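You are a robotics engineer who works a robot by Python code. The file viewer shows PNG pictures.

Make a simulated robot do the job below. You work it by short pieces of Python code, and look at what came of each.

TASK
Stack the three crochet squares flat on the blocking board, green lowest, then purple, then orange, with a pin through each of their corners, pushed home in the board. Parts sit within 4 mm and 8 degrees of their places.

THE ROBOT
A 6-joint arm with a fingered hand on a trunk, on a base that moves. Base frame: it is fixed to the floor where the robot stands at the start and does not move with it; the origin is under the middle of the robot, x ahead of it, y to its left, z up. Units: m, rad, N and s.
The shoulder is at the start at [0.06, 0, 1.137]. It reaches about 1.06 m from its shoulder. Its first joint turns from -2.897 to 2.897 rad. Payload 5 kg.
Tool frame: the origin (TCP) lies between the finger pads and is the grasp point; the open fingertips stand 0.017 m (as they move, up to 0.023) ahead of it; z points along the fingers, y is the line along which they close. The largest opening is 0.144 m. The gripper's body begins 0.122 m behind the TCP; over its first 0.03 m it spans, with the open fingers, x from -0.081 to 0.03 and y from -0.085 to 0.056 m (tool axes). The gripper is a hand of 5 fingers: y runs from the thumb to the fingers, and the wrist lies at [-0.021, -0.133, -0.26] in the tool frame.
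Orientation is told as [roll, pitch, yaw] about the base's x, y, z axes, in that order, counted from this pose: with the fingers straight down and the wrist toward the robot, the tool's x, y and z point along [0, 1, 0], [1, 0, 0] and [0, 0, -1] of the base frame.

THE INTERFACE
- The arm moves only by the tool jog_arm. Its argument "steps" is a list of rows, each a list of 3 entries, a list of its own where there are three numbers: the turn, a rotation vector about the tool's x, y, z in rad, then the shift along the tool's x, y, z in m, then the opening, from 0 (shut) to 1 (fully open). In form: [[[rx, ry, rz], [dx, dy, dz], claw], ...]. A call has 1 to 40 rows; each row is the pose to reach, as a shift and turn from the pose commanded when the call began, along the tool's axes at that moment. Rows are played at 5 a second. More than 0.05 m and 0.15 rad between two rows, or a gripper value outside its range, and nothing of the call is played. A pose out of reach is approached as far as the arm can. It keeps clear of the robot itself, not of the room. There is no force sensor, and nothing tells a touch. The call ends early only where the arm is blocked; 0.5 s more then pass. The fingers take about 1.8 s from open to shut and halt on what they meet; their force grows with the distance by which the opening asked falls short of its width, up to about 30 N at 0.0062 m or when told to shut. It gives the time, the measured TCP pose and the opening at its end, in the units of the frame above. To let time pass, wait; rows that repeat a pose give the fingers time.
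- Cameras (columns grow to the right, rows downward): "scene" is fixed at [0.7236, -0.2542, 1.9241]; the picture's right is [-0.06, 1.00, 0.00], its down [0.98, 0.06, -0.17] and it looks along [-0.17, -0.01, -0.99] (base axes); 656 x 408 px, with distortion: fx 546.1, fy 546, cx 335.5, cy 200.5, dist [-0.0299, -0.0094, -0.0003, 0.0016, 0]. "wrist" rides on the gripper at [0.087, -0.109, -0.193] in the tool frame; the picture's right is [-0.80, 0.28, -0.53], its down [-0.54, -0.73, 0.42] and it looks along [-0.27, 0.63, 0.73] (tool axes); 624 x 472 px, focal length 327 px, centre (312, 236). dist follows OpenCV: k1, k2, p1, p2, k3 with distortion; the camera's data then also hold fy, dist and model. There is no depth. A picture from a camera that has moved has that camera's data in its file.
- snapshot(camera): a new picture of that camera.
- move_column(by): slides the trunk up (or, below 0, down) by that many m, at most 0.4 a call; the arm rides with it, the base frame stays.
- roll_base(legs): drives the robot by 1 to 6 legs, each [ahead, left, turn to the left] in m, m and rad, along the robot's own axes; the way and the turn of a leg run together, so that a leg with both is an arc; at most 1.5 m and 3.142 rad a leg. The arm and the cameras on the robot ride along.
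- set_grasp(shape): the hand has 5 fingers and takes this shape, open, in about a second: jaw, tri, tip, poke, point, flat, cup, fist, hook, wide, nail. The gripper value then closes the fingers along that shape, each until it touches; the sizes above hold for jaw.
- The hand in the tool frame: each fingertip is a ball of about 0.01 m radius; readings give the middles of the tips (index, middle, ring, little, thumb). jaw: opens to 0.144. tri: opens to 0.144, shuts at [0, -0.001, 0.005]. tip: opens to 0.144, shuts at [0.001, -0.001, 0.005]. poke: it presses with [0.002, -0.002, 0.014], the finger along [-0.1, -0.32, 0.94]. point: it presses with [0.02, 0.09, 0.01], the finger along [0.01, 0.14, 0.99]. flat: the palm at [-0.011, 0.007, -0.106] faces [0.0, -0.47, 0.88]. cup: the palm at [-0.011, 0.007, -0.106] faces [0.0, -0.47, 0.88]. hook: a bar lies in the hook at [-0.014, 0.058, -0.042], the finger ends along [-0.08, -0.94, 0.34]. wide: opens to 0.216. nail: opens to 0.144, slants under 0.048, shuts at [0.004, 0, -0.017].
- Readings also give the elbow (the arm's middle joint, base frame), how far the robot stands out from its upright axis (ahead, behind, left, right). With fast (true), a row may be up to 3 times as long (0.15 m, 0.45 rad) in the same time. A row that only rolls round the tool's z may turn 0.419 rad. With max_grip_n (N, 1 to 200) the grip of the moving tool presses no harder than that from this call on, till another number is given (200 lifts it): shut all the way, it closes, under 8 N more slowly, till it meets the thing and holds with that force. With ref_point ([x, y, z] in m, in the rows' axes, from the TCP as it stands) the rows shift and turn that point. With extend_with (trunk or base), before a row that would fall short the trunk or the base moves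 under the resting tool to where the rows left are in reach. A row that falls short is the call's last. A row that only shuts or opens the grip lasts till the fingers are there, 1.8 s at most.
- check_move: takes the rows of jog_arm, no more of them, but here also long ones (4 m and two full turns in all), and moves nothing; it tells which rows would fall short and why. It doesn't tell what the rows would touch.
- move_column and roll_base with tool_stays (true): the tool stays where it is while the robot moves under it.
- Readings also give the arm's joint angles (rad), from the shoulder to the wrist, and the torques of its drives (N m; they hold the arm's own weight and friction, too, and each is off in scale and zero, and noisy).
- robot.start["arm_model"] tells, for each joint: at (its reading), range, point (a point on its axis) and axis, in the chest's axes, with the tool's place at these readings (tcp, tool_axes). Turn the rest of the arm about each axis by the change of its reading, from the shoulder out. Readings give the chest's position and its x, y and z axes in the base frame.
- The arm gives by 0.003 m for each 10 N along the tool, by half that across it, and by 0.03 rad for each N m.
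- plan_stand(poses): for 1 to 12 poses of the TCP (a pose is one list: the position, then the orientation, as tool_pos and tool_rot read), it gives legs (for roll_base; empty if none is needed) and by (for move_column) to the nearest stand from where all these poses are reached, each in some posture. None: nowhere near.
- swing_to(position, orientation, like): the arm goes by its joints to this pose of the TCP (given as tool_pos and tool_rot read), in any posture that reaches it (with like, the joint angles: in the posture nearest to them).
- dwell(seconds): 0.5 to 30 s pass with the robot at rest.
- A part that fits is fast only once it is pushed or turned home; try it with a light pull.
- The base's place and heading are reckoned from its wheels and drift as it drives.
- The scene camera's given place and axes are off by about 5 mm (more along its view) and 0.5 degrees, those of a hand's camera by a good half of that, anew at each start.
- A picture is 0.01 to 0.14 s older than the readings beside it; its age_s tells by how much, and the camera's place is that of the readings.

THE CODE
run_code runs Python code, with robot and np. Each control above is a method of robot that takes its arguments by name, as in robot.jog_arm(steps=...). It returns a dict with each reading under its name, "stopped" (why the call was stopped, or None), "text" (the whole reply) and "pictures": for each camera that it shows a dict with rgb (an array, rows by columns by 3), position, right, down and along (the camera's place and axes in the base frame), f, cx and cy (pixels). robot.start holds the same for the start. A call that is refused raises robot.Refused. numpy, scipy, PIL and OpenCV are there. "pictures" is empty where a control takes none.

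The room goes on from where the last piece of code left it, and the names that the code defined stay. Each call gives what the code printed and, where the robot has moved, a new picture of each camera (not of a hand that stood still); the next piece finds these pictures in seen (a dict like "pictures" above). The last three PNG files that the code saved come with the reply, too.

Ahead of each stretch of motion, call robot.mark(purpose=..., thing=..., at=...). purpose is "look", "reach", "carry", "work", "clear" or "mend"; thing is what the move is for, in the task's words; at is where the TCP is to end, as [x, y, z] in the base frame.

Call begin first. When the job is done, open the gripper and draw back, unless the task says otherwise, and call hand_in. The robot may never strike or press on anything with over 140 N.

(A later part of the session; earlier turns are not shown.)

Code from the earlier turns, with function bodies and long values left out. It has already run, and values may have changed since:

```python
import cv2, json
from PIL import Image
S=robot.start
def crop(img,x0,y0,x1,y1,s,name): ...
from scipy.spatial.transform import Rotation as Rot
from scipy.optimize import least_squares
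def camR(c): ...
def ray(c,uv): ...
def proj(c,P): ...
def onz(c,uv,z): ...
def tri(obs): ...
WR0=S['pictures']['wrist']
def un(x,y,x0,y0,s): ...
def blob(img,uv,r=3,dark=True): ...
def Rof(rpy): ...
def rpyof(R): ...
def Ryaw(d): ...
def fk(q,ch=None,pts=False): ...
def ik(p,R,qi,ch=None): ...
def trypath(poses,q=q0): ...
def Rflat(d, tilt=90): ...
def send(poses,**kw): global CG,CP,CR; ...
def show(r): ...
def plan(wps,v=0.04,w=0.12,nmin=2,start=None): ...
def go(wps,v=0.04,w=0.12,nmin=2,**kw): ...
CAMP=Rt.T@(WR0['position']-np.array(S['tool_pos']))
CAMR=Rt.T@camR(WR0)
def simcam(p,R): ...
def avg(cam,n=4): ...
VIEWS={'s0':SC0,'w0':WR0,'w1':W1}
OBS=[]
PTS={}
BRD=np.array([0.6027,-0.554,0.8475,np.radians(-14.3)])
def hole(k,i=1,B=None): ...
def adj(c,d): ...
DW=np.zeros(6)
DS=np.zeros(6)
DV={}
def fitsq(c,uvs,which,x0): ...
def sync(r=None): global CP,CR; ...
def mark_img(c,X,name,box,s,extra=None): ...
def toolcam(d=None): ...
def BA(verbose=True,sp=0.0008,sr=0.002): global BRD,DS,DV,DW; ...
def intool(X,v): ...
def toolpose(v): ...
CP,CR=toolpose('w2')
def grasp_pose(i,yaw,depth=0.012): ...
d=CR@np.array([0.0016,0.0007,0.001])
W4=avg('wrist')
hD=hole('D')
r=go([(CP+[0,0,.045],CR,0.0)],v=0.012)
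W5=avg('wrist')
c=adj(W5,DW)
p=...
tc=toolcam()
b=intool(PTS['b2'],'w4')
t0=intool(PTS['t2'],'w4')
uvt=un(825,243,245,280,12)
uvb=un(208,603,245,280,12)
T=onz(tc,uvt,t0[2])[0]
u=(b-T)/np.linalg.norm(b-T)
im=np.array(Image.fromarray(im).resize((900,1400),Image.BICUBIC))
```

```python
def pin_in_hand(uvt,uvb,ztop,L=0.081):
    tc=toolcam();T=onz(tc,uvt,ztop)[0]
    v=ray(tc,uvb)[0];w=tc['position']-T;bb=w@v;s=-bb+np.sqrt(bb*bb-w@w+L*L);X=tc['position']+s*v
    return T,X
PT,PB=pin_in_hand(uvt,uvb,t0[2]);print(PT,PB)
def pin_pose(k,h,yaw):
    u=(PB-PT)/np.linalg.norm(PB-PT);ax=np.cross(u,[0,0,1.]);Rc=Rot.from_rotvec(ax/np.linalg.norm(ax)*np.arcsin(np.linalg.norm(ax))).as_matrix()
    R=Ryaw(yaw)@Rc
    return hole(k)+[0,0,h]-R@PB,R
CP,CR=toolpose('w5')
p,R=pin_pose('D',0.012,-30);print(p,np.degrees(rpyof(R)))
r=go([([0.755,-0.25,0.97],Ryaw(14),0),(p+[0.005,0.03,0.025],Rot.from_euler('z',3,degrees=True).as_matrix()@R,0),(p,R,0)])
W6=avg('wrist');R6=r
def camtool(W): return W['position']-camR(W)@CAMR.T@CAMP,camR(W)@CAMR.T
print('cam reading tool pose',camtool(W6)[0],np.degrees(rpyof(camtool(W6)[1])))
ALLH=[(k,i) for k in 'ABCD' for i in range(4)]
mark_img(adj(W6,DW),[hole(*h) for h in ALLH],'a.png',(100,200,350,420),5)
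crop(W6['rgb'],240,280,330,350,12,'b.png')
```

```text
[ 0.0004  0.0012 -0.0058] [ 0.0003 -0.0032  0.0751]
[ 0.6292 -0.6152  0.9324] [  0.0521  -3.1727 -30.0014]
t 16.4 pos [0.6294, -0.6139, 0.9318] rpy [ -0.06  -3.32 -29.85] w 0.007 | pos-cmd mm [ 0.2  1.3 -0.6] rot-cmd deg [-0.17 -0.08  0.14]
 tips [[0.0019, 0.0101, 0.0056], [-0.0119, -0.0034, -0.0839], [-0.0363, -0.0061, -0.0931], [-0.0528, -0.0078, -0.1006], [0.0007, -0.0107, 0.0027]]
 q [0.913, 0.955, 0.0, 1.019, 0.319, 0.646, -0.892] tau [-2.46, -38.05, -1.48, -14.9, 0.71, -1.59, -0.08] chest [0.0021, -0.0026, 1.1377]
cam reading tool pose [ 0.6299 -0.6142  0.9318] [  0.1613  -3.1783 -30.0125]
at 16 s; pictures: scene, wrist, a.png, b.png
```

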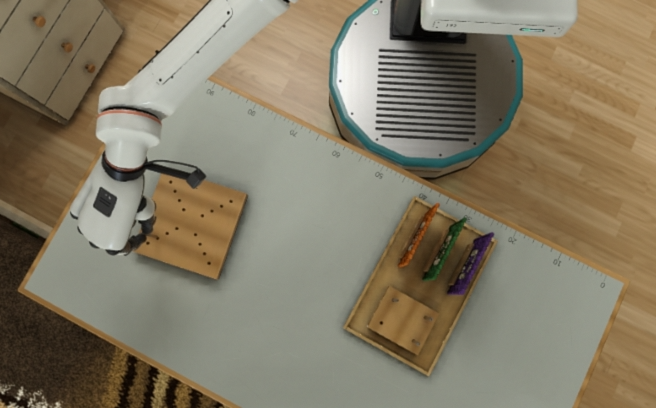

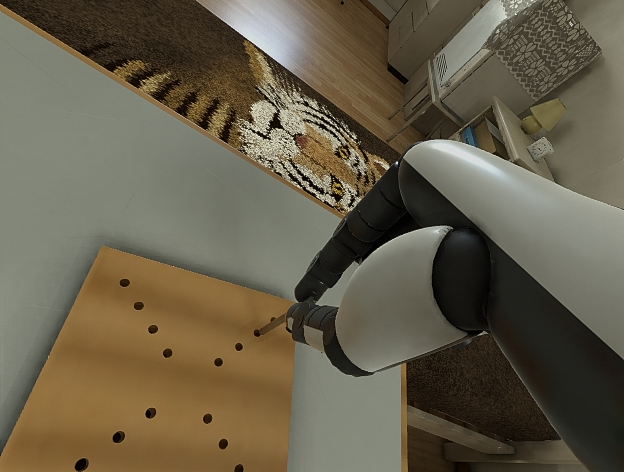

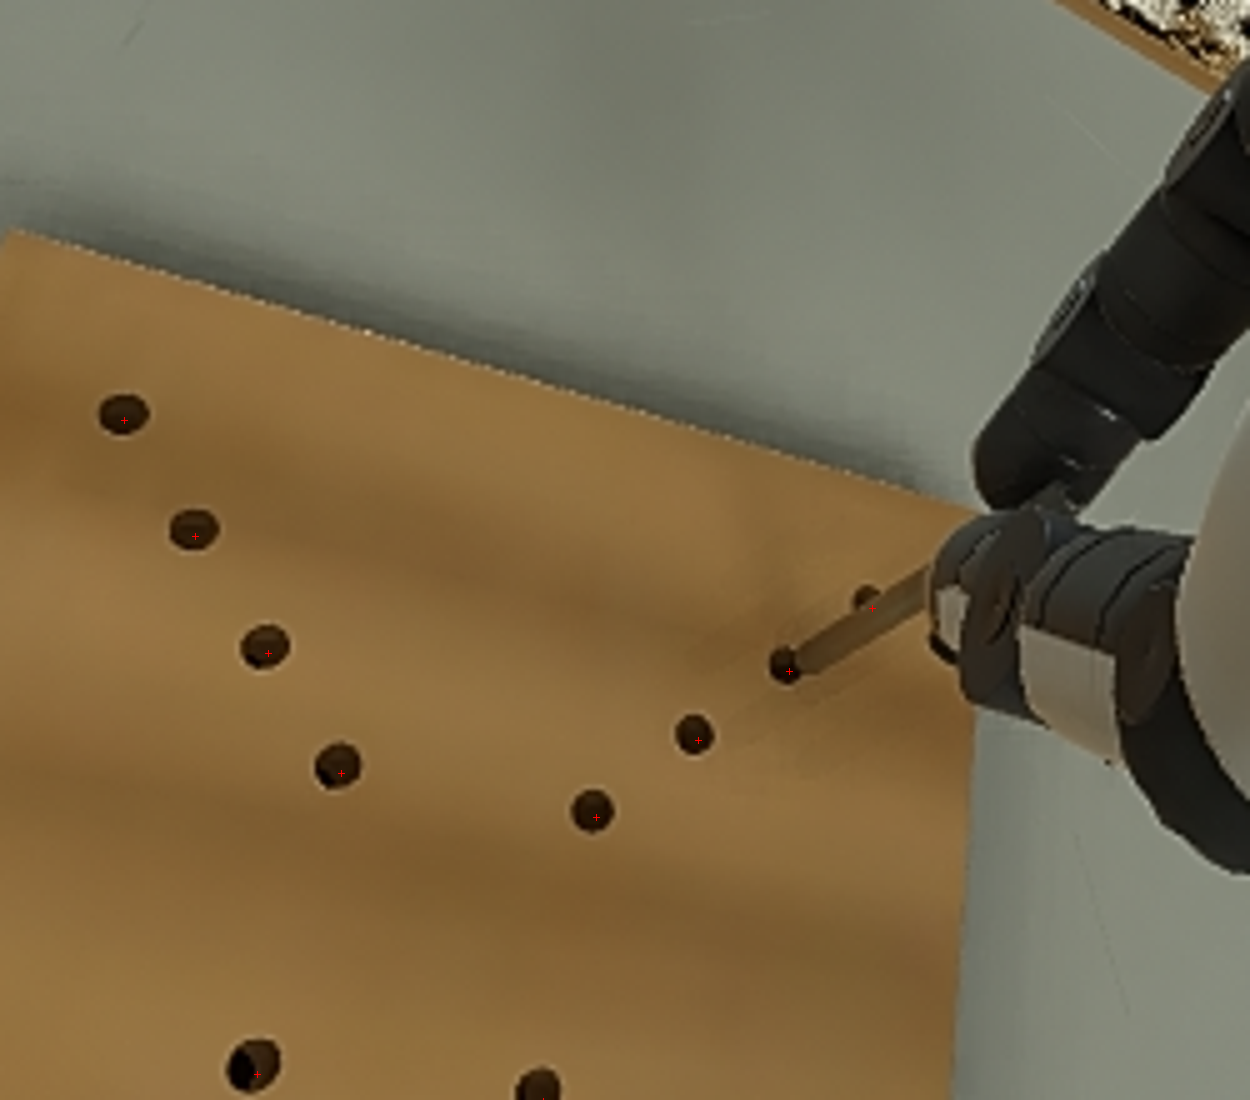

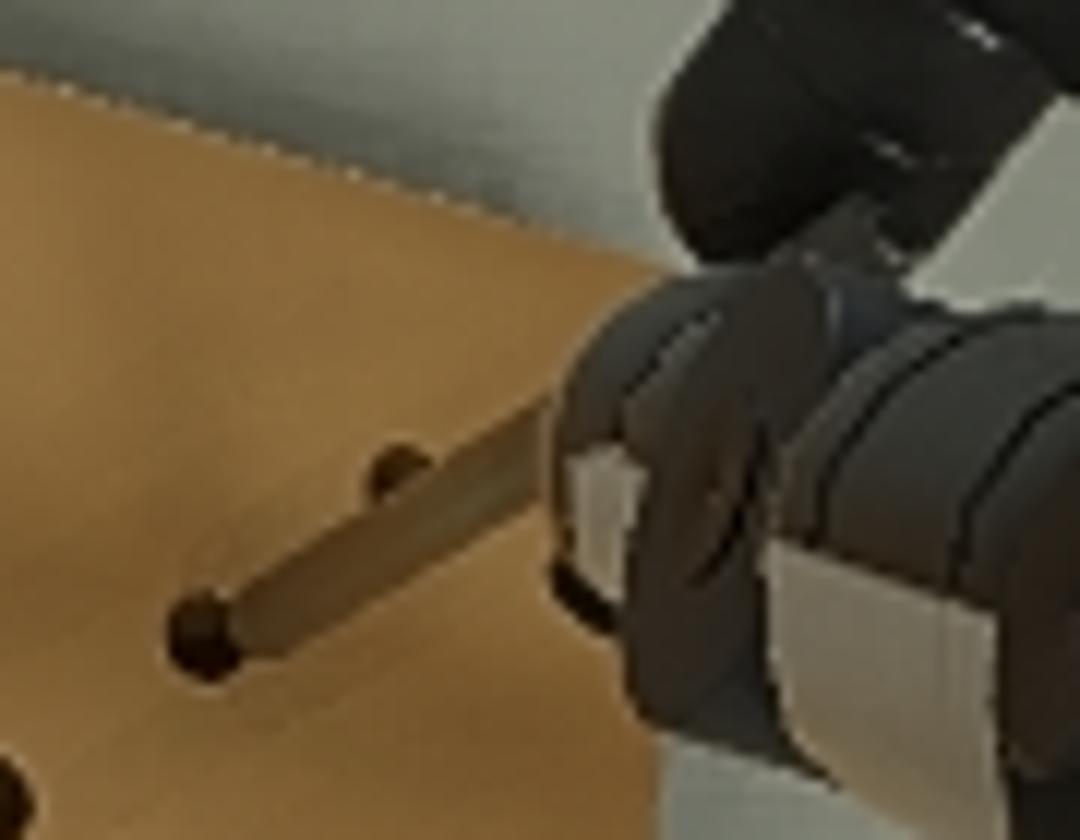

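```python
from scipy.ndimage import map_coordinates
def circ3(X,r,n=40):
    a=np.linspace(0,2*np.pi,n,endpoint=False);return np.array(X)+r*np.c_[np.cos(a),np.sin(a),0*a]
def fit_hole(c,X,r0=0.0034):
    "centre of a dark round hole lying in a level plane, by its half-level edge; returns uv, radius, rms"
    g=c['rgb'][:,:,0].astype(float);X=np.array(X,float).copy();a=np.linspace(0,2*np.pi,32,endpoint=False);D=np.c_[np.cos(a),np.sin(a),0*a]
    rs=np.linspace(0.0008,0.0068,61)
    for it in range(4):
        uv=proj(c,(X+rs[None,:,None]*D[:,None,:]).reshape(-1,3))
        if uv.min()<1 or uv[:,0].max()>g.shape[1]-2 or uv[:,1].max()>g.shape[0]-2: return None
        I=map_coordinates(g,[uv[:,1],uv[:,0]],order=3).reshape(32,-1)
        G=np.gradient(I,axis=1);j=G[:,3:-3].argmax(1)+3
        e=[]
        for i in range(32):
            w=np.clip(G[i,max(j[i]-7,0):j[i]+8]-0.3*G[i,j[i]],0,None);e.append((w*rs[max(j[i]-7,0):j[i]+8]).sum()/max(w.sum(),1e-9))
        e=np.array(e);A=np.c_[D[:,:2],np.ones(32)];s=np.linalg.lstsq(A,e,rcond=None)[0];X[:2]+=s[:2]
    return proj(c,X)[0],s[2],np.std(A@s-e)
def add_board_view(name,W,verbose=False):
    VIEWS[name]=W;c=adj(W,DW);n=0
    OBS[:]=[o for o in OBS if o[0]!=name]
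    for h in ALLH:
        f=fit_hole(c,hole(*h))
        if f is None: continue
        ok=f[2]<0.00016 and 0.0028<f[1]<0.004
        if verbose: print(h,f[0].round(2),round(f[1]*1e3,2),round(f[2]*1e3,2),ok)
        if ok: OBS.append((name,h,f[0],.1));n+=1
    print(name,n,'holes')
add_board_view('w6',W6,True);BA(2)
print('hole in tool',intool(hole('D'),'w6'))
SC6=avg('scene',8)
im=np.array(Image.fromarray(SC6['rgb'][210:275,105:185]).resize((1120,910),Image.BICUBIC));Image.fromarray((255*(im/255.)**.7).astype(np.uint8)).save('a.png')
im=np.array(Image.fromarray(W6['rgb'][285:345,245:330]).resize((85*14,60*14),Image.BICUBIC));Image.fromarray((255*np.clip(im/160.,0,1)**.6).astype(np.uint8)).save('b.png')
tp,tR=toolpose('w6');print(proj(adj(SC6,DS),[tp+tR@PT,tp+tR@PB,hole('D')]))
```

```text
('A', 2) [222.86 443.52] 3.31 0.09 True
('A', 3) [207.19 418.15] 3.3 0.09 True
('B', 2) [118.43 436.6 ] 3.32 0.09 True
('B', 3) [150.38 412.59] 3.31 0.08 True
('C', 0) [124.28 282.34] 3.34 0.09 True
('C', 1) [138.34 305.43] 3.33 0.1 True
('C', 2) [152.61 328.85] 3.35 0.08 True
('C', 3) [167.17 352.67] 3.28 0.08 True
('D', 0) [274.13 322.16] 4.95 1.01 False
('D', 1) [256.34 332.72] 3.07 0.38 False
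('D', 2) [238.41 346.41] 3.33 0.11 True
('D', 3) [218.06 361.68] 3.34 0.11 True
w6 10 holes
s0 rms px 0.14 max 0.43 b2 
w0 rms px 0.14 max 0.46 t2 [ 0.1  0.2  0.1 -1.1 -0.2  0.2]
w1 rms px 0.21 max 0.75 t3 [ 0.3  0.1  0.8 -0.3  0.8  1. ]
w2 rms px 0.14 max 0.27 b4 [-0.2 -0.1  0.   2.3  0.8  0.2]
w3 rms px 0.11 max 0.24 t3 [ 0.1 -0.7 -0.3 -0.1 -0.9 -0.1]
w4 rms px 0.13 max 0.28 b2 [-0.2  0.3 -0.  -1.1 -0.2  0. ]
w5 rms px 0.12 max 0.28 b1 [-0.   0.  -0.  -0.4  0.3 -0.2]
w6 rms px 0.06 max 0.12 ('B', 2) [ 0.1  0.1 -0.3  0.1  0.2 -1.1]
DW [-1.1  0.2  1.9 -7.1  1.5  0.2] sd [0.7 0.8 1.8 1.9 1.8 1.8]
DS [-0.6 -1.4  1.4  1.3  1.5 11.5]
board [ 0.5958 -0.5546  0.8442 -0.2589] -14.836349316364062 sd [1.1 0.8 1.7 1.9]
hole in tool [-0.0007 -0.0026  0.0879]
[[141.3524 232.2679]
 [155.7804 236.869 ]
 [157.0547 237.8139]]
at 16 s; pictures: a.png, b.png
```

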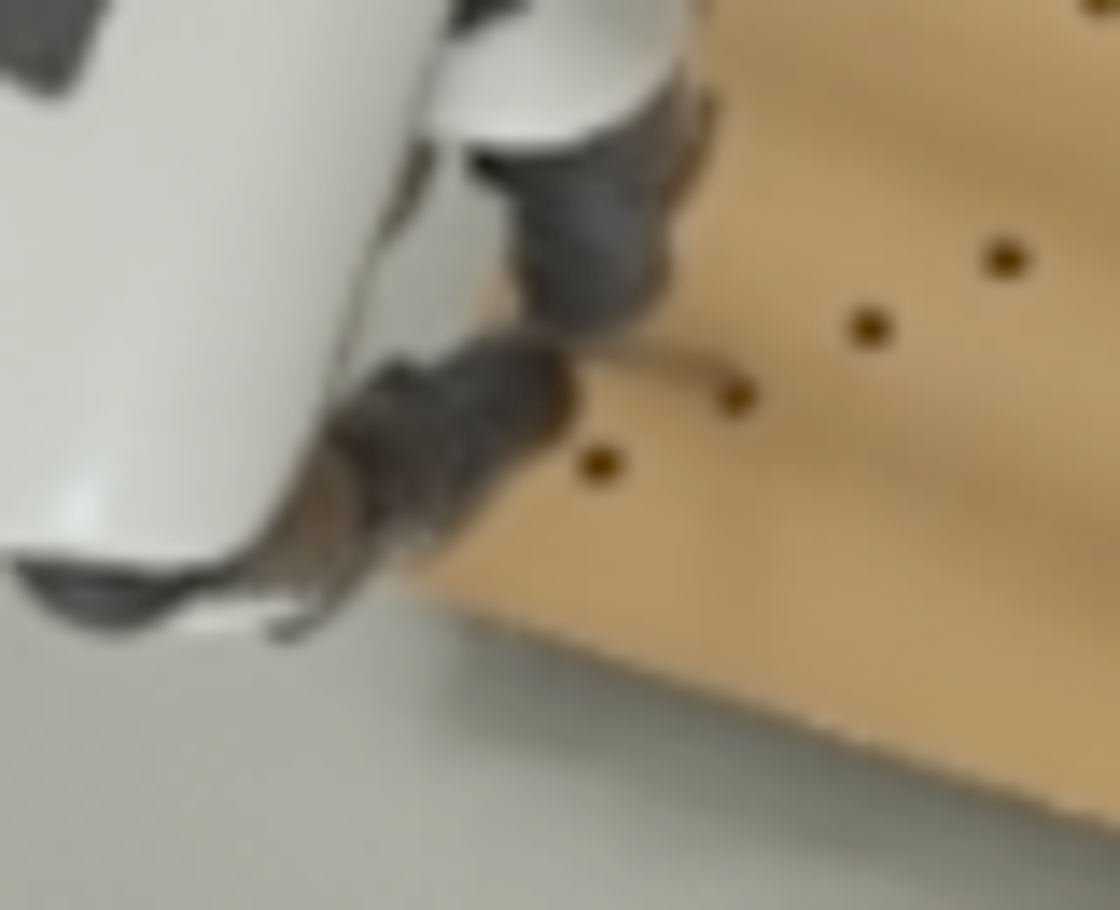

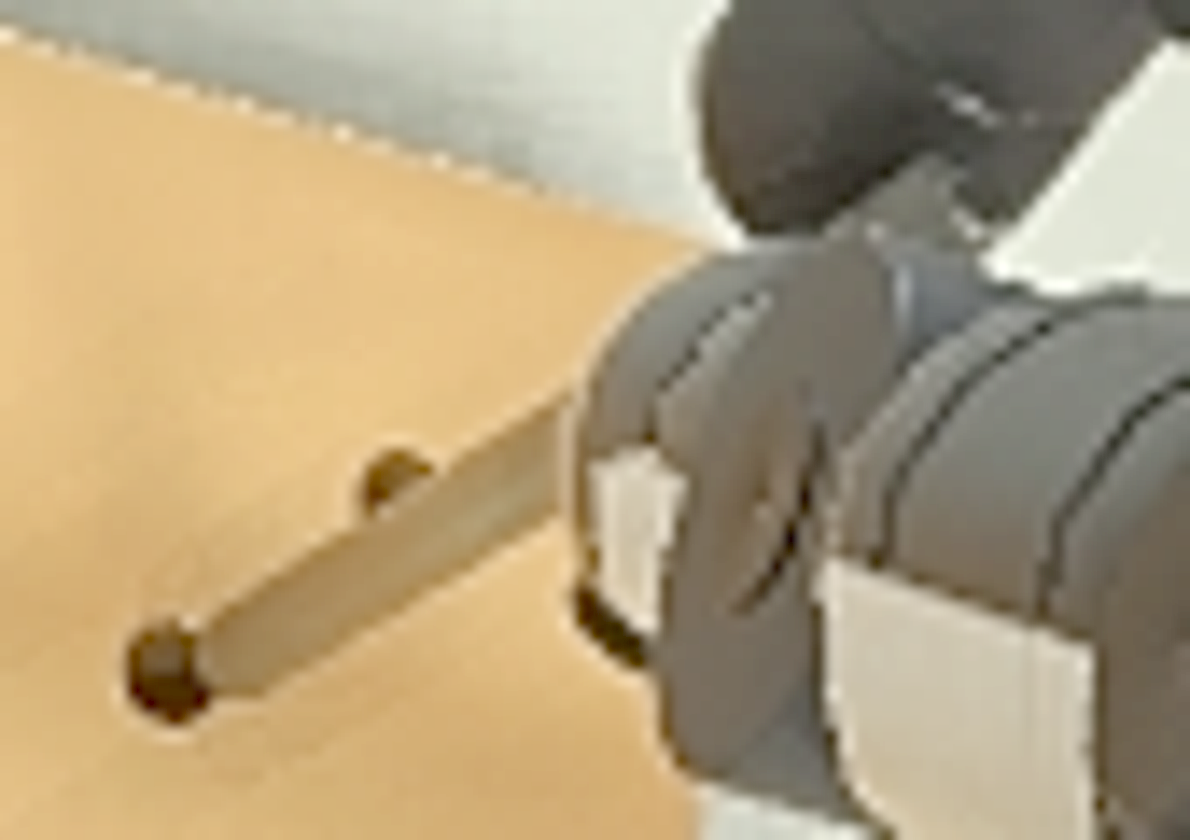

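```python
SCE=S['pictures']['scene']
def lin(img): return img.astype(float)
def wrist_line(W,uvb,uvt,s0=4,s1=20,dbg=False):
    "centre points and widths of the pin from its two edges; s = px from bottom end toward the top"
    g=W['rgb'][:,:,0].astype(float);d=(uvt-uvb)/np.linalg.norm(uvt-uvb);n=np.array([-d[1],d[0]]);ts=np.linspace(-7,7,141);out=[]
    for s in np.arange(s0,s1+.1,1.):
        P=uvb+s*d+ts[:,None]*n;I=map_coordinates(g,[P[:,1],P[:,0]],order=3);G=np.gradient(I,ts)
        def pk(m,sg):
            Gm=np.where(m,sg*G,-1e9);j=Gm.argmax();sl=slice(max(j-10,0),j+11);w=np.clip(sg*G[sl]-.3*Gm[j],0,None);return (w*ts[sl]).sum()/max(w.sum(),1e-9),Gm[j]
        a,ga=pk((ts>-5.5)&(ts<-1.8),-1);b,gb=pk((ts>1.8)&(ts<5.5),1)
        out.append((s,a,b,ga,gb))
    out=np.array(out)
    if dbg: print(out.round(2))
    return out,d,n
uvb=un(236,660,245,285,14);uvt=un(948,205,245,285,14);print(uvb,uvt)
o,d,n=wrist_line(W6,uvb,uvt,0,24,True)
A=SC6['rgb'][:,:,0].astype(float);B=SCE['rgb'][:,:,0].astype(float)
Rr=A/B
print((Rr[230:242,147:160]*100).round().astype(int))
```

```text
[261.3929 331.6786] [312.25   299.1786]
[[ 0.   -3.52  3.19 48.17 46.24]
 [ 1.   -3.62  3.14 45.23 34.43]
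 [ 2.   -3.67  3.09 52.59 31.71]
 [ 3.   -3.61  3.04 40.39 37.66]
 [ 4.   -3.66  3.24 43.76 34.62]
 [ 5.   -3.77  3.24 47.87 33.23]
 [ 6.   -3.67  3.37 51.26 36.83]
 [ 7.   -3.72  3.26 41.03 33.67]
 [ 8.   -3.73  3.23 44.11 32.44]
 [ 9.   -3.8   3.23 58.02 43.36]
 [10.   -3.71  3.38 48.4  34.43]
 [11.   -3.72  3.41 52.65 40.74]
 [12.   -3.6   3.5  45.69 43.88]
 [13.   -5.2   3.38 24.53 43.75]
 [14.   -5.69  3.34 45.4  37.58]
 [15.   -2.49  3.44 22.04 50.82]
 [16.   -2.58  3.59  9.99 41.95]
 [17.   -2.52  3.63 14.01 57.12]
 [18.   -2.67  3.65 24.97 53.15]
 [19.   -4.82  3.55 59.06 54.1 ]
 [20.   -3.36  3.49 49.09 50.1 ]
 [21.   -3.64  3.6  52.91 62.81]
 [22.   -3.77  3.66 57.34 49.7 ]
 [23.   -3.63  3.76 49.72 63.79]
 [24.   -3.67  3.7  55.95 58.99]]
[[ 25  28  30  32  37  53  81  93  95  94  95  94  94]
 [ 24  29  31  35  46  67  86  93  93  94  93  94  94]
 [ 26  31  37  46  64  80  89  90  91  93  94  94  95]
 [ 33  40  50  62  77  84  87  88  90  90  91  92  94]
 [ 46  52  57  66  72  77  80  83  84  86  89  92  93]
 [ 57  59  62  64  68  69  71  70  71  73  83  91  92]
 [ 79  77  74  74  72  70  70  67  65  69  78  90  93]
 [ 86  90  89  87  84  81  76  73  72  90 105  95  93]
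 [ 88  92  93  91  90  88  86  83  83  94 115  97  92]
 [ 89  93  92  92  93  92  90  88  87  89  93  95  93]
 [ 89  93  93  93  92  93  93  91  90  90  90  93  93]
 [ 92  93  93  92  94  93  92  91  91  91  90  91  91]]
at 16 s; pictures: none, as the robot has not moved
```

```python
def fit_pin(v,wpts,uv_end,uv_top,ztop,spts=None,sc_cam=None,L0=0.081,sL=0.003,sz=0.0007):
    tc=toolcam();tp,tR=toolpose(v)
    def dl(a,b,P):
        d=(b-a)/np.linalg.norm(b-a);return (np.array(P)-a)@np.array([-d[1],d[0]])
    def f(x):
        T,B=x[:3],x[3:];a,b=proj(tc,[T,B]);d=(b-a)/np.linalg.norm(b-a)
        res=[dl(a,b,wpts)/0.25,[(b-uv_end)@d/0.35],(a-uv_top)/0.6,[(T[2]-ztop)/sz,(np.linalg.norm(B-T)-L0)/sL]]
        if spts is not None:
            a,b=proj(adj(sc_cam,DS),[tp+tR@T,tp+tR@B]);res.append(dl(a,b,spts)/0.2)
        return np.concatenate(res)
    r=least_squares(f,np.r_[PT,PB],x_scale=1e-3);sd=np.sqrt(np.diag(np.linalg.inv(r.jac.T@r.jac)))
    T,B=r.x[:3],r.x[3:];print('T',T,'B',B,'sd mm',(sd*1e3).round(2),'L %.4f'%np.linalg.norm(B-T),'cost %.1f'%r.cost)
    return T,B
good=[q for q in o if not 12.5<q[0]<20.5]
wp=[uvb+q[0]*d+n*(q[1]+q[2])/2 for q in good]
sp=[(152,235.30),(153,235.61),(154,235.83),(155,235.94)]
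zt=intool(PTS['t2'],'w4')[2]
fit_pin('w6',wp,uvb,uvt,zt)
PT,PB=fit_pin('w6',wp,uvb,uvt,zt,sp,SC6)
tp,tR=toolpose('w6');print('tip - hole mm',(tp+tR@PB-hole('D'))*1e3,'lean deg',np.degrees(tR@(PT-PB)/np.linalg.norm(PT-PB))[:2])
print('widths mm',[(q[2]-q[1]).round(2) for q in good][:6],'dist',np.linalg.norm(PB-toolcam()['position']))
```

```text
T [ 0.0006  0.0017 -0.0049] B [-0.0002 -0.0043  0.0759] sd mm [0.48 0.61 0.7  1.06 1.27 3.16] L 0.0810 cost 0.6
T [ 0.0006  0.0018 -0.0049] B [-0.0001 -0.0044  0.0756] sd mm [0.46 0.58 0.67 0.26 0.29 0.91] L 0.0807 cost 0.8
tip - hole mm [-1.8527  1.6815 12.163 ] lean deg [ 1.2467 -0.2614]
widths mm [np.float64(6.71), np.float64(6.76), np.float64(6.76), np.float64(6.65), np.float64(6.91), np.float64(7.02)] dist 0.2990832118000176
at 16 s; pictures: none, as the robot has not moved
```

```python
def corr(v,k,h,rot=True):
    "commanded pose that brings the pin's tip h over hole k, upright, from view v"
    tp,tR=toolpose(v);u=tR@(PT-PB);u/=np.linalg.norm(u);ax=np.cross(u,[0,0,1.])
    dR=Rot.from_rotvec(ax if rot else 0*ax).as_matrix()
    newp=hole(k)+[0,0,h]-dR@tR@PB
    return CP+(newp-tp),dR@CR
p,R=corr('w6','D',0.003)
r=go([(p,R,0)],v=0.004,nmin=3)
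def look_board(name):
    W=avg('wrist',5);add_board_view(name,W);BA(False);return W
W7=look_board('w7');SC7=avg('scene',8)
def pin_report(v,k):
    tp,tR=toolpose(v);print('tip - hole mm',((tp+tR@PB-hole(k))*1e3).round(2),'lean deg',np.degrees(tR@(PT-PB)/np.linalg.norm(PT-PB))[:2].round(2))
def pin_img(v,k,name='a.png',box=(245,285,330,345),s=14,draw=True):
    x0,y0,x1,y1=box;W=VIEWS[v]
    im=np.array(Image.fromarray(W['rgb'][y0:y1,x0:x1]).resize(((x1-x0)*s,(y1-y0)*s),Image.BICUBIC));im=(255*np.clip(im/160.,0,1)**.6).astype(np.uint8)
    f=lambda uv:((uv-[x0,y0]+.5)*s-.5).astype(np.int32)
    if draw:
        cv2.polylines(im,[f(proj(adj(W,DW+DV[v]),circ3(hole(k),.0033)))],True,(0,0,255),1)
        for X in (PT,PB): cv2.polylines(im,[f(proj(toolcam(),circ3(X,.003)))],True,(255,0,0),1)
    Image.fromarray(im).save(name)
pin_report('w7','D');pin_img('w7','D')
```

```text
t 17.6 pos [0.6303, -0.6143, 0.9245] rpy [  0.4   -4.64 -29.85] w 0.007 | pos-cmd mm [0.9 2.3 1.3] rot-cmd deg [-0.17 -0.2   0.17]
 tips [[0.0019, 0.0101, 0.0056], [-0.0119, -0.0034, -0.0839], [-0.0363, -0.0061, -0.0931], [-0.0528, -0.0078, -0.1006], [0.0007, -0.0107, 0.0027]]
 q [0.92, 0.951, 0.0, 1.052, 0.403, 0.602, -0.949] tau [-1.84, -38.13, -1.9, -15.55, 0.71, -1.45, 0.04] chest [0.0021, -0.0026, 1.1377]
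w7 10 holes
tip - hole mm [-0.77  1.22  4.68] lean deg [-0.11  0.11]
at 18 s; pictures: scene, wrist, a.png
```

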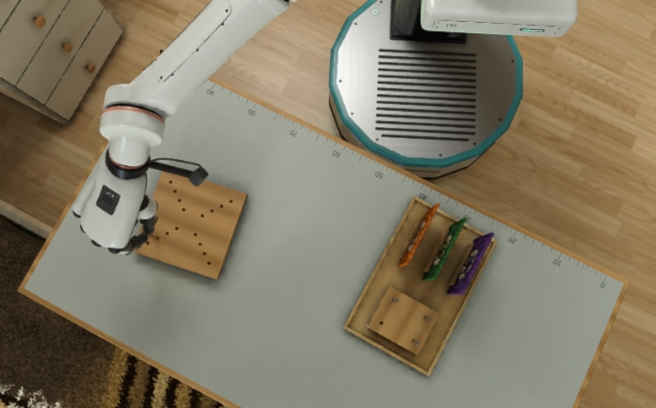

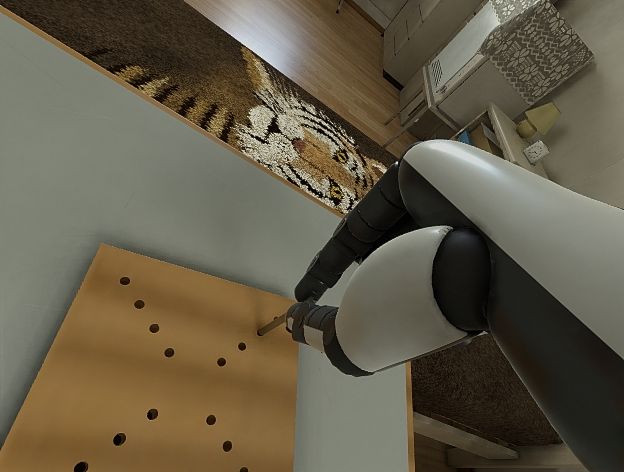

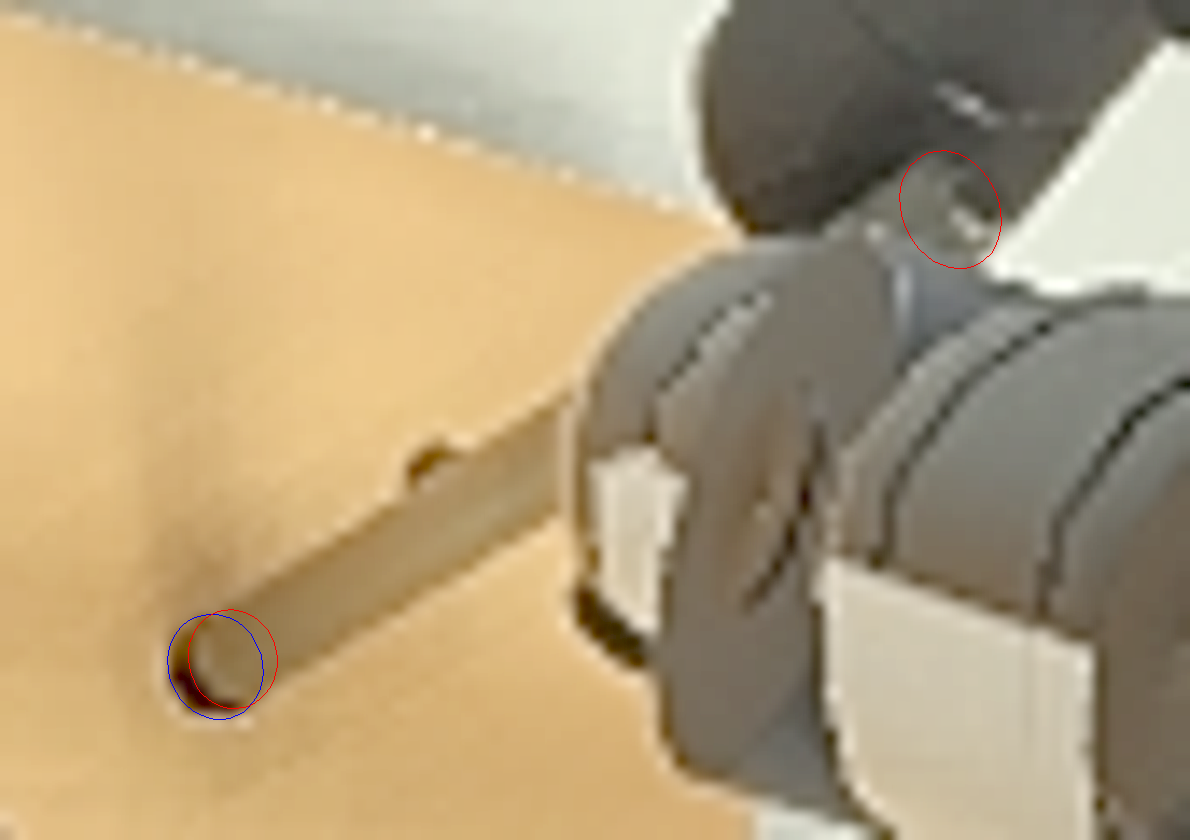

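```python
p,R=corr('w7','D',0.0018,rot=False)
r=go([(p,R,0)],v=0.002,nmin=2)
W8=look_board('w8');pin_report('w8','D');pin_img('w8','D')
```

```text
t 18.9 pos [0.6303, -0.616, 0.9198] rpy [  0.4   -4.64 -29.85] w 0.0074 | pos-cmd mm [ 0.1  1.8 -0.5] rot-cmd deg [-0.17 -0.2   0.17]
 tips [[0.0019, 0.0101, 0.0056], [-0.0119, -0.0034, -0.0839], [-0.0363, -0.0061, -0.0931], [-0.0528, -0.0078, -0.1006], [0.0007, -0.0107, 0.0027]]
 q [0.922, 0.962, 0.0, 1.042, 0.403, 0.604, -0.951] tau [-1.68, -37.62, -1.1, -14.81, 0.67, -1.44, -0.14] chest [0.0021, -0.0026, 1.1377]
w8 10 holes
tip - hole mm [-0.1  -1.27  1.47] lean deg [-0.1   0.06]
at 19 s; pictures: scene, wrist, a.png
```

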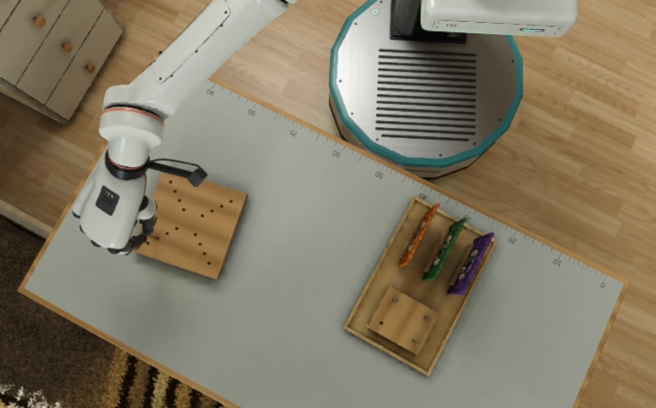

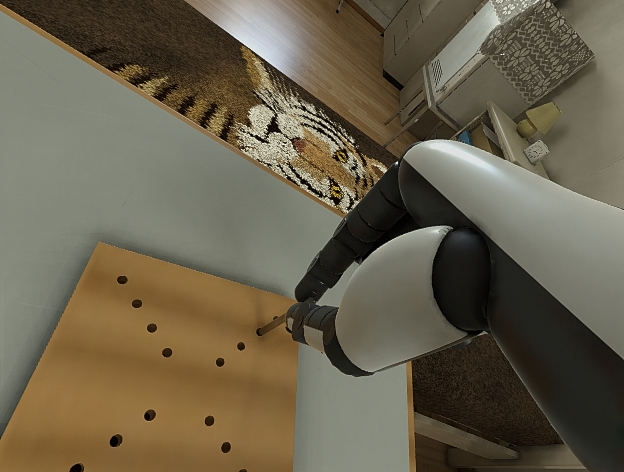

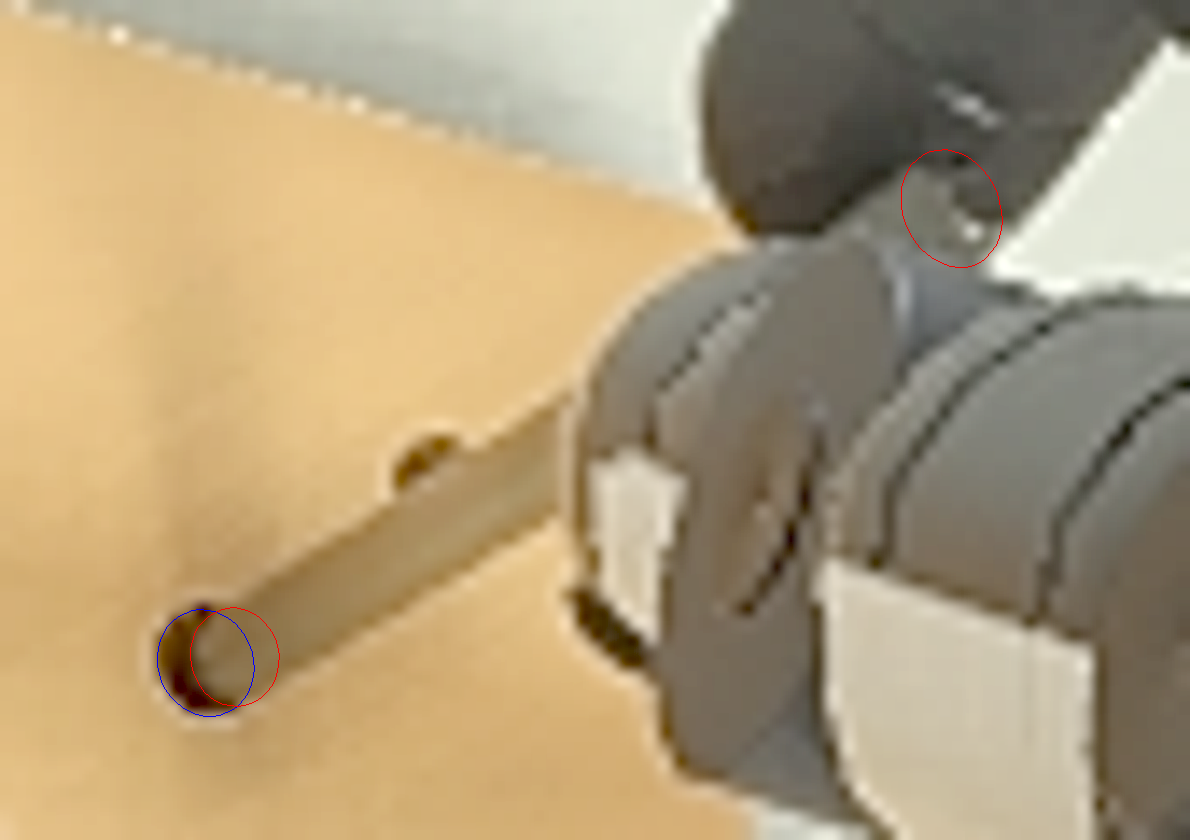

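```python
def pnp_view(v):
    L=[o for o in OBS if o[0]==v];X=[hole(*o[1]) if isinstance(o[1],tuple) else PTS[o[1]] for o in L];U=np.array([o[2] for o in L]);sg=np.array([o[3] for o in L])[:,None]
    f=lambda d:np.r_[((proj(adj(VIEWS[v],DW+d),X)-U)/sg).ravel(),d/([.0008]*3+[.002]*3)]
    r=least_squares(f,np.zeros(6),x_scale=1e-3,loss='soft_l1',f_scale=2.);DV[v]=r.x
    print(' pnp',(r.x*1e3).round(1),'rms %.2f'%np.sqrt(((proj(adj(VIEWS[v],DW+r.x),X)-U)**2).mean()))
def look_board(name):
    W=avg('wrist',5);add_board_view(name,W);pnp_view(name);return W
p=CP+[0.0001,0.0011,0]
r=send([(p,CR,0),(p+[0,0,-.0006],CR,0),(p+[0,0,-.002],CR,0),(p+[0,0,-.004],CR,0)]);show(r)
W9=look_board('w9');pin_report('w9','D');pin_img('w9','D')
```

```text
t 20.2 pos [0.6294, -0.6158, 0.9176] rpy [  0.4   -4.64 -29.85] w 0.0074 | pos-cmd mm [-0.9  0.9  1.3] rot-cmd deg [-0.17 -0.2   0.17]
 tips [[0.0019, 0.0101, 0.0056], [-0.0119, -0.0034, -0.0839], [-0.0363, -0.0061, -0.0931], [-0.0528, -0.0078, -0.1006], [0.0007, -0.0107, 0.0027]]
 q [0.92, 0.962, 0.0, 1.052, 0.415, 0.592, -0.96] tau [-2.19, -37.79, -1.89, -14.78, 0.79, -1.47, -0.13] chest [0.0021, -0.0026, 1.1377]
w9 10 holes
 pnp [ 0.7  0.3 -0.9  0.3  0.6 -1.5] rms 0.07
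tip - hole mm [-0.59  0.2  -3.01] lean deg [-0.1   0.12]
at 20 s; pictures: scene, wrist, a.png
```

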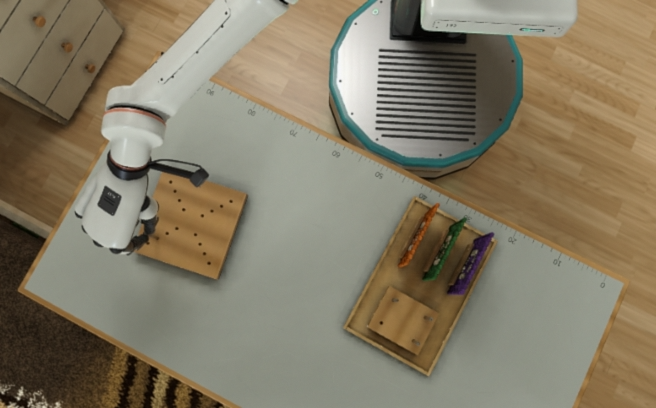

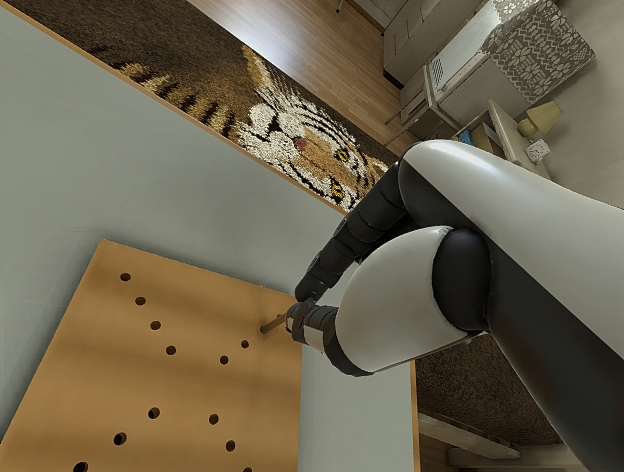

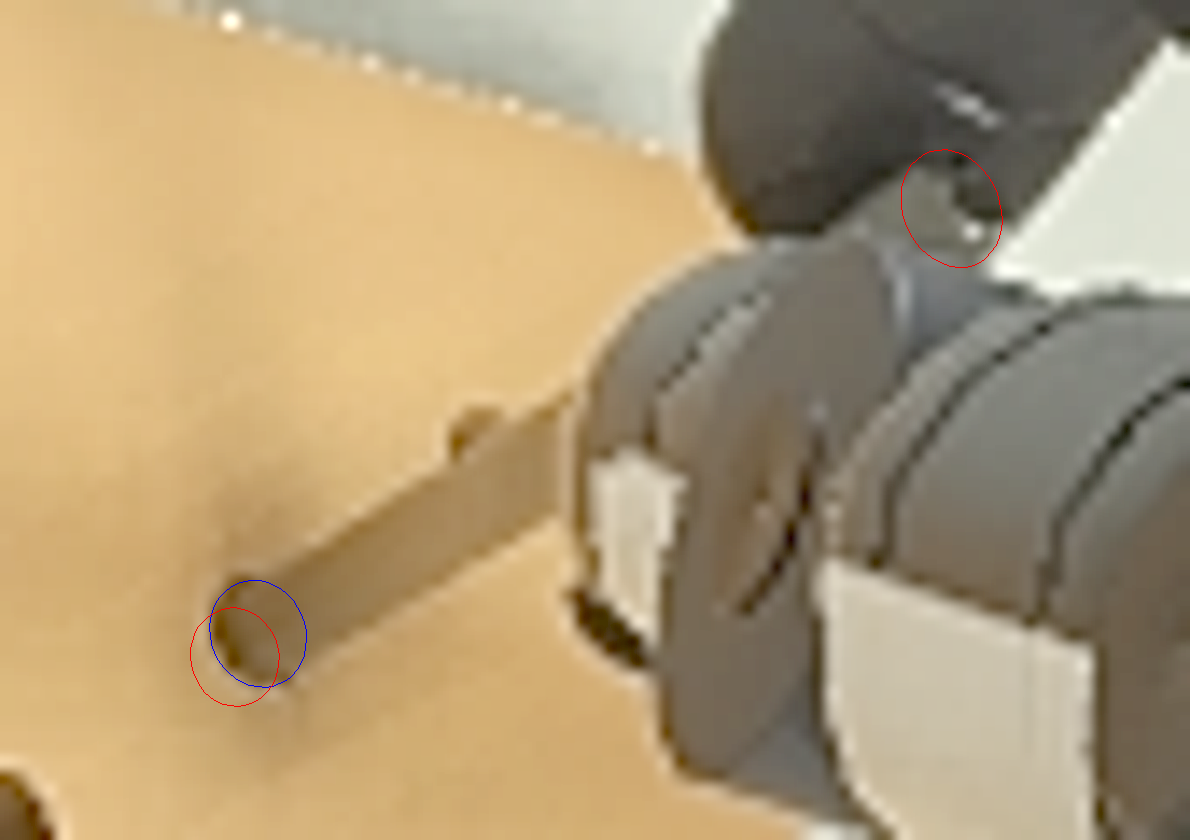

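```python
robot.mark(purpose="work",thing="first pin",at=(CP+[0,0,-.018]).tolist())
r=go([(CP+[0.0005,-0.0002,-.018],CR,0)],v=0.004)
W10=look_board('w10');pin_report('w10','D');pin_img('w10','D')
```

```text
t 21.9 pos [0.6323, -0.6149, 0.9023] rpy [  0.34  -4.81 -29.85] w 0.0066 | pos-cmd mm [1.5 2.  4. ] rot-cmd deg [-0.31 -0.32  0.17]
 tips [[0.0022, 0.0102, 0.0045], [-0.0119, -0.0034, -0.0839], [-0.0363, -0.0061, -0.0931], [-0.0528, -0.0078, -0.1006], [0.0009, -0.0115, 0.0021]]
 q [0.918, 0.984, 0.0, 1.049, 0.442, 0.569, -0.976] tau [-2.53, -32.64, -1.56, -12.74, 0.27, -0.96, -0.07] chest [0.0018, -0.0024, 1.1378]
w10 10 holes
 pnp [ 0.4 -0.7 -0.2  1.5  2.1  0.9] rms 0.06
tip - hole mm [  1.23  -0.3  -16.94] lean deg [-0.24  0.23]
at 22 s; pictures: scene, wrist, a.png
```

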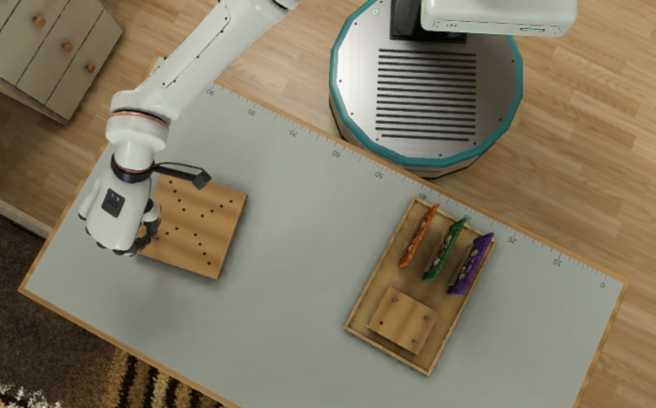

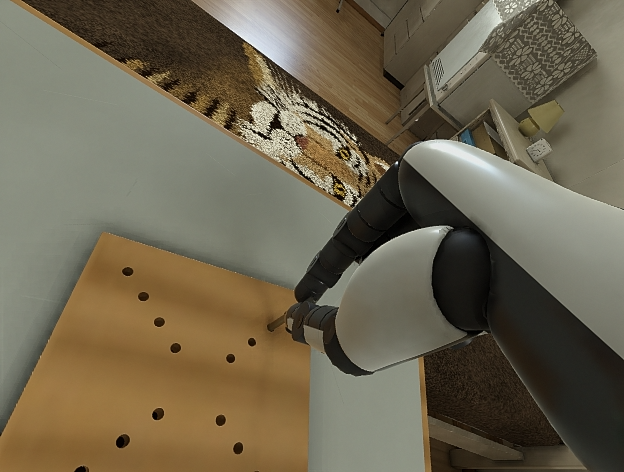

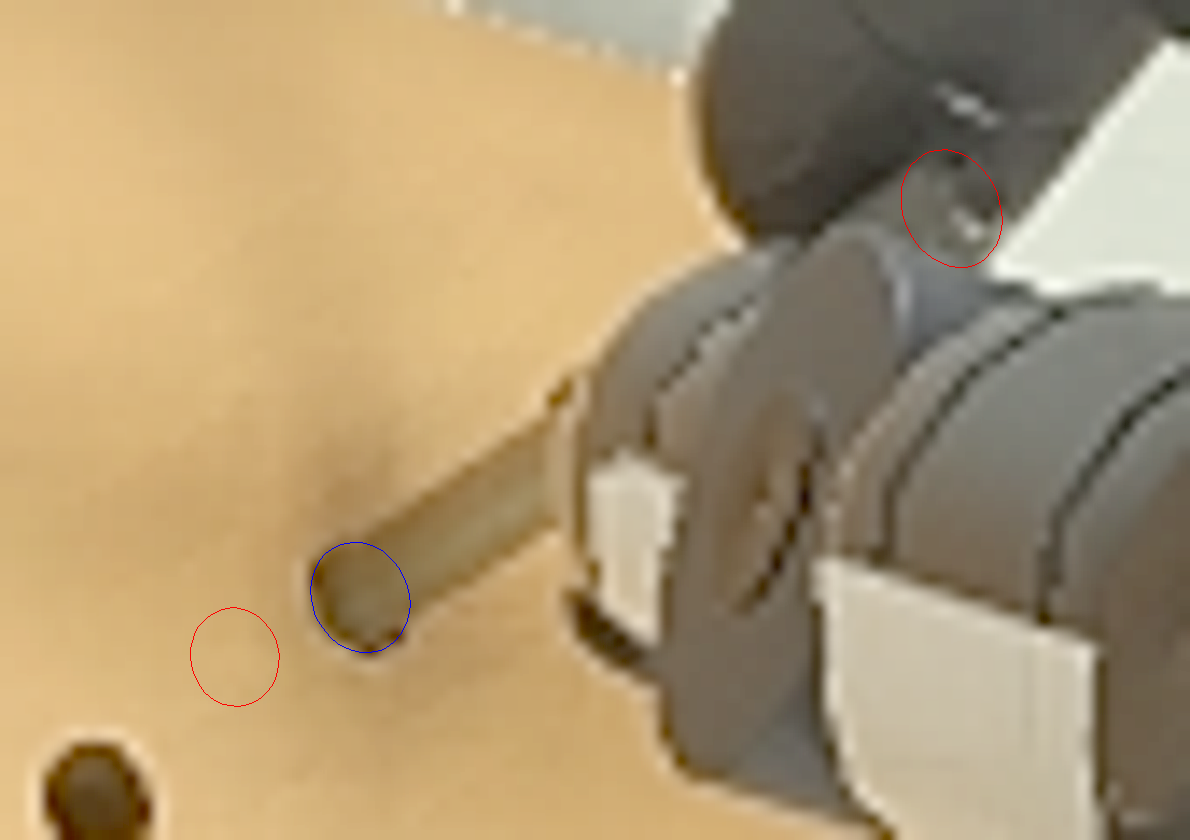

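```python
r=go([(CP+[-0.0004,0.0,-.005],CR,0)],v=0.002)
W11=look_board('w11');pin_report('w11','D');pin_img('w11','D')
```

```text
t 23.2 pos [0.6306, -0.6154, 0.9006] rpy [  0.29  -4.98 -29.97] w 0.0065 | pos-cmd mm [0.2 1.5 7.3] rot-cmd deg [-0.44 -0.44  0.05]
 tips [[0.003, 0.0094, 0.0052], [-0.0119, -0.0034, -0.0839], [-0.0363, -0.0061, -0.0931], [-0.0528, -0.0078, -0.1006], [0.0011, -0.0124, 0.0041]]
 q [0.92, 0.984, 0.0, 1.054, 0.456, 0.56, -0.984] tau [-1.35, -29.17, -1.49, -9.26, 0.0, -0.87, -0.26] chest [0.0018, -0.0007, 1.1364]
w11 10 holes
 pnp [ 0.3  0.5 -1.  -1.8  0.9  0.2] rms 0.06
tip - hole mm [  1.24  -0.37 -18.14] lean deg [-0.34  0.32]
at 23 s; pictures: scene, wrist, a.png
```

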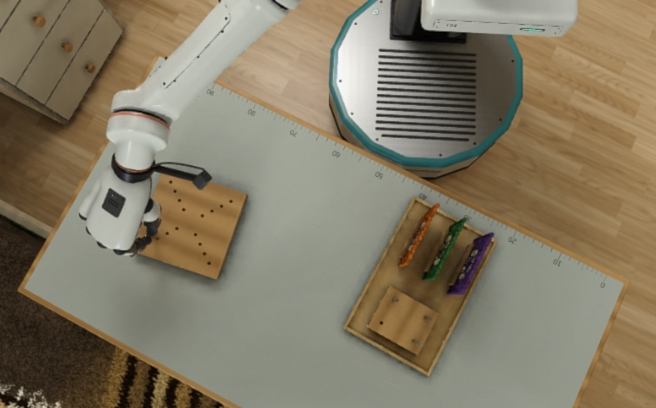

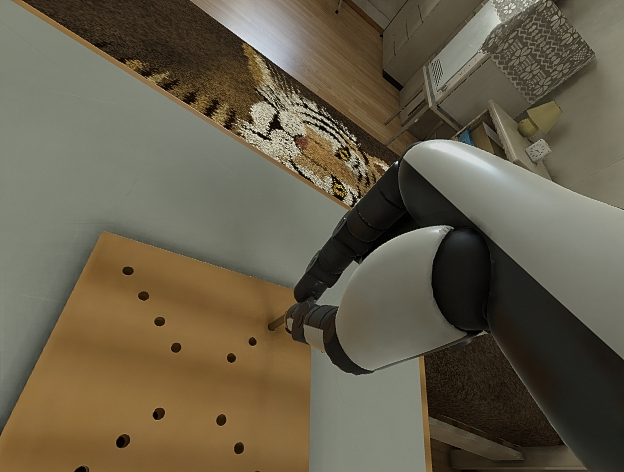

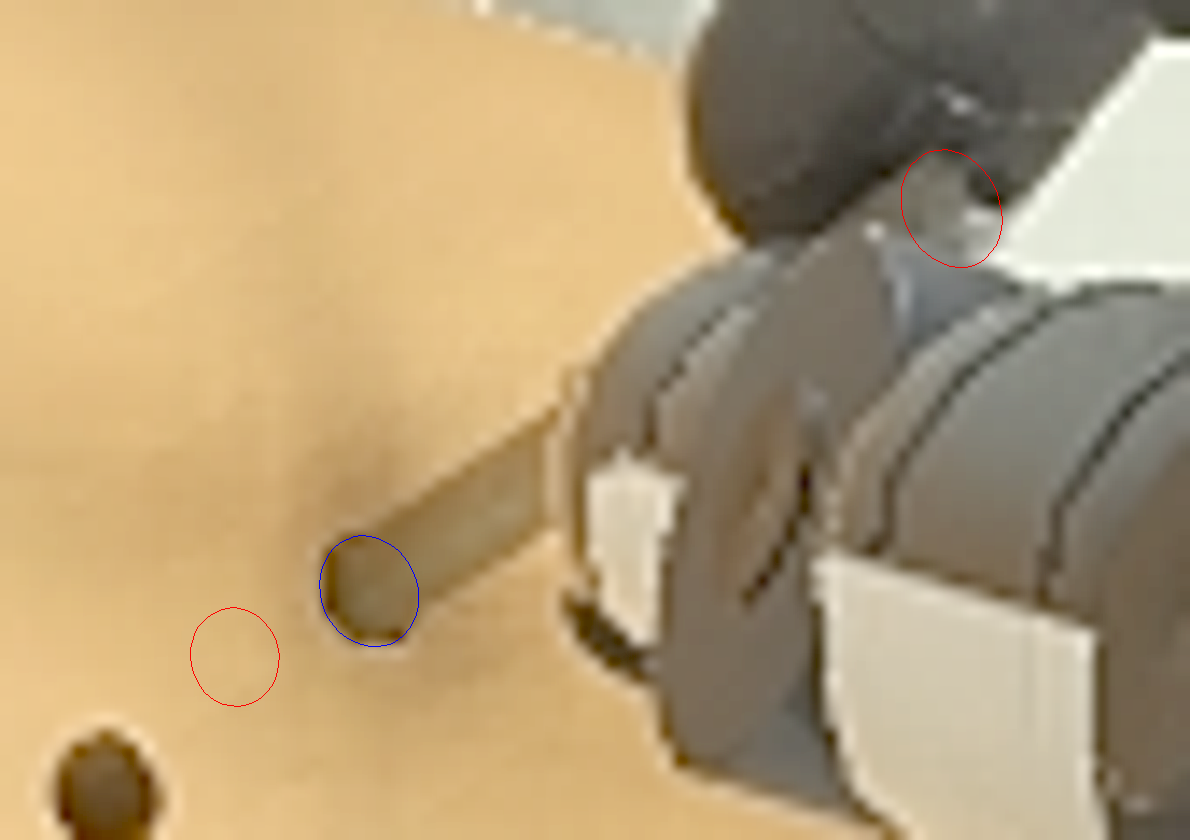

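```python
W=VIEWS['w6'];c=adj(W,DW+DV['w6'])
x0,y0,x1,y1,s=65,395,185,472,10
im=np.array(Image.fromarray(W['rgb'][y0:y1,x0:x1]).resize(((x1-x0)*s,(y1-y0)*s),Image.BICUBIC));im=(255*np.clip(im/120.,0,1)**.5).astype(np.uint8)
im2=im.copy()
f=lambda uv:((uv-[x0,y0]+.5)*s-.5).astype(np.int32)
for i in (1,2,3):
    for dz,col in ((0,(0,0,255)),(.018,(255,0,0)),(.024,(0,255,0))):
        cv2.polylines(im2,[f(proj(c,circ3(hole('B',i)-[0,0,dz],.0033)))],True,col,1)
Image.fromarray(np.concatenate([im,im2],0)).save('a.png')
# board corners, top and lower edges
def bpt(a,b,z):
    cc,ss=np.cos(BRD[3]),np.sin(BRD[3]);return np.array([BRD[0]+cc*a-ss*b,BRD[1]+ss*a+cc*b,BRD[2]+z])
cn=onz(c,[un(12,230,100,200,5)],BRD[2])[0]-BRD[:3];print('corner',Rot.from_euler('z',-BRD[3]).apply(cn))
hb=np.abs(Rot.from_euler('z',-BRD[3]).apply(cn)[:2]).mean()
c0=adj(WR0,DW+DV['w0'])
mark_img(c0,[bpt(-hb,b,z) for b in (hb,0,-.04) for z in (0,-.02,-.025,-.03)],'b.png',(285,115,365,200),12)
```

```text
corner [0.0895 0.0892 0.    ]
at 23 s; pictures: a.png, b.png
```

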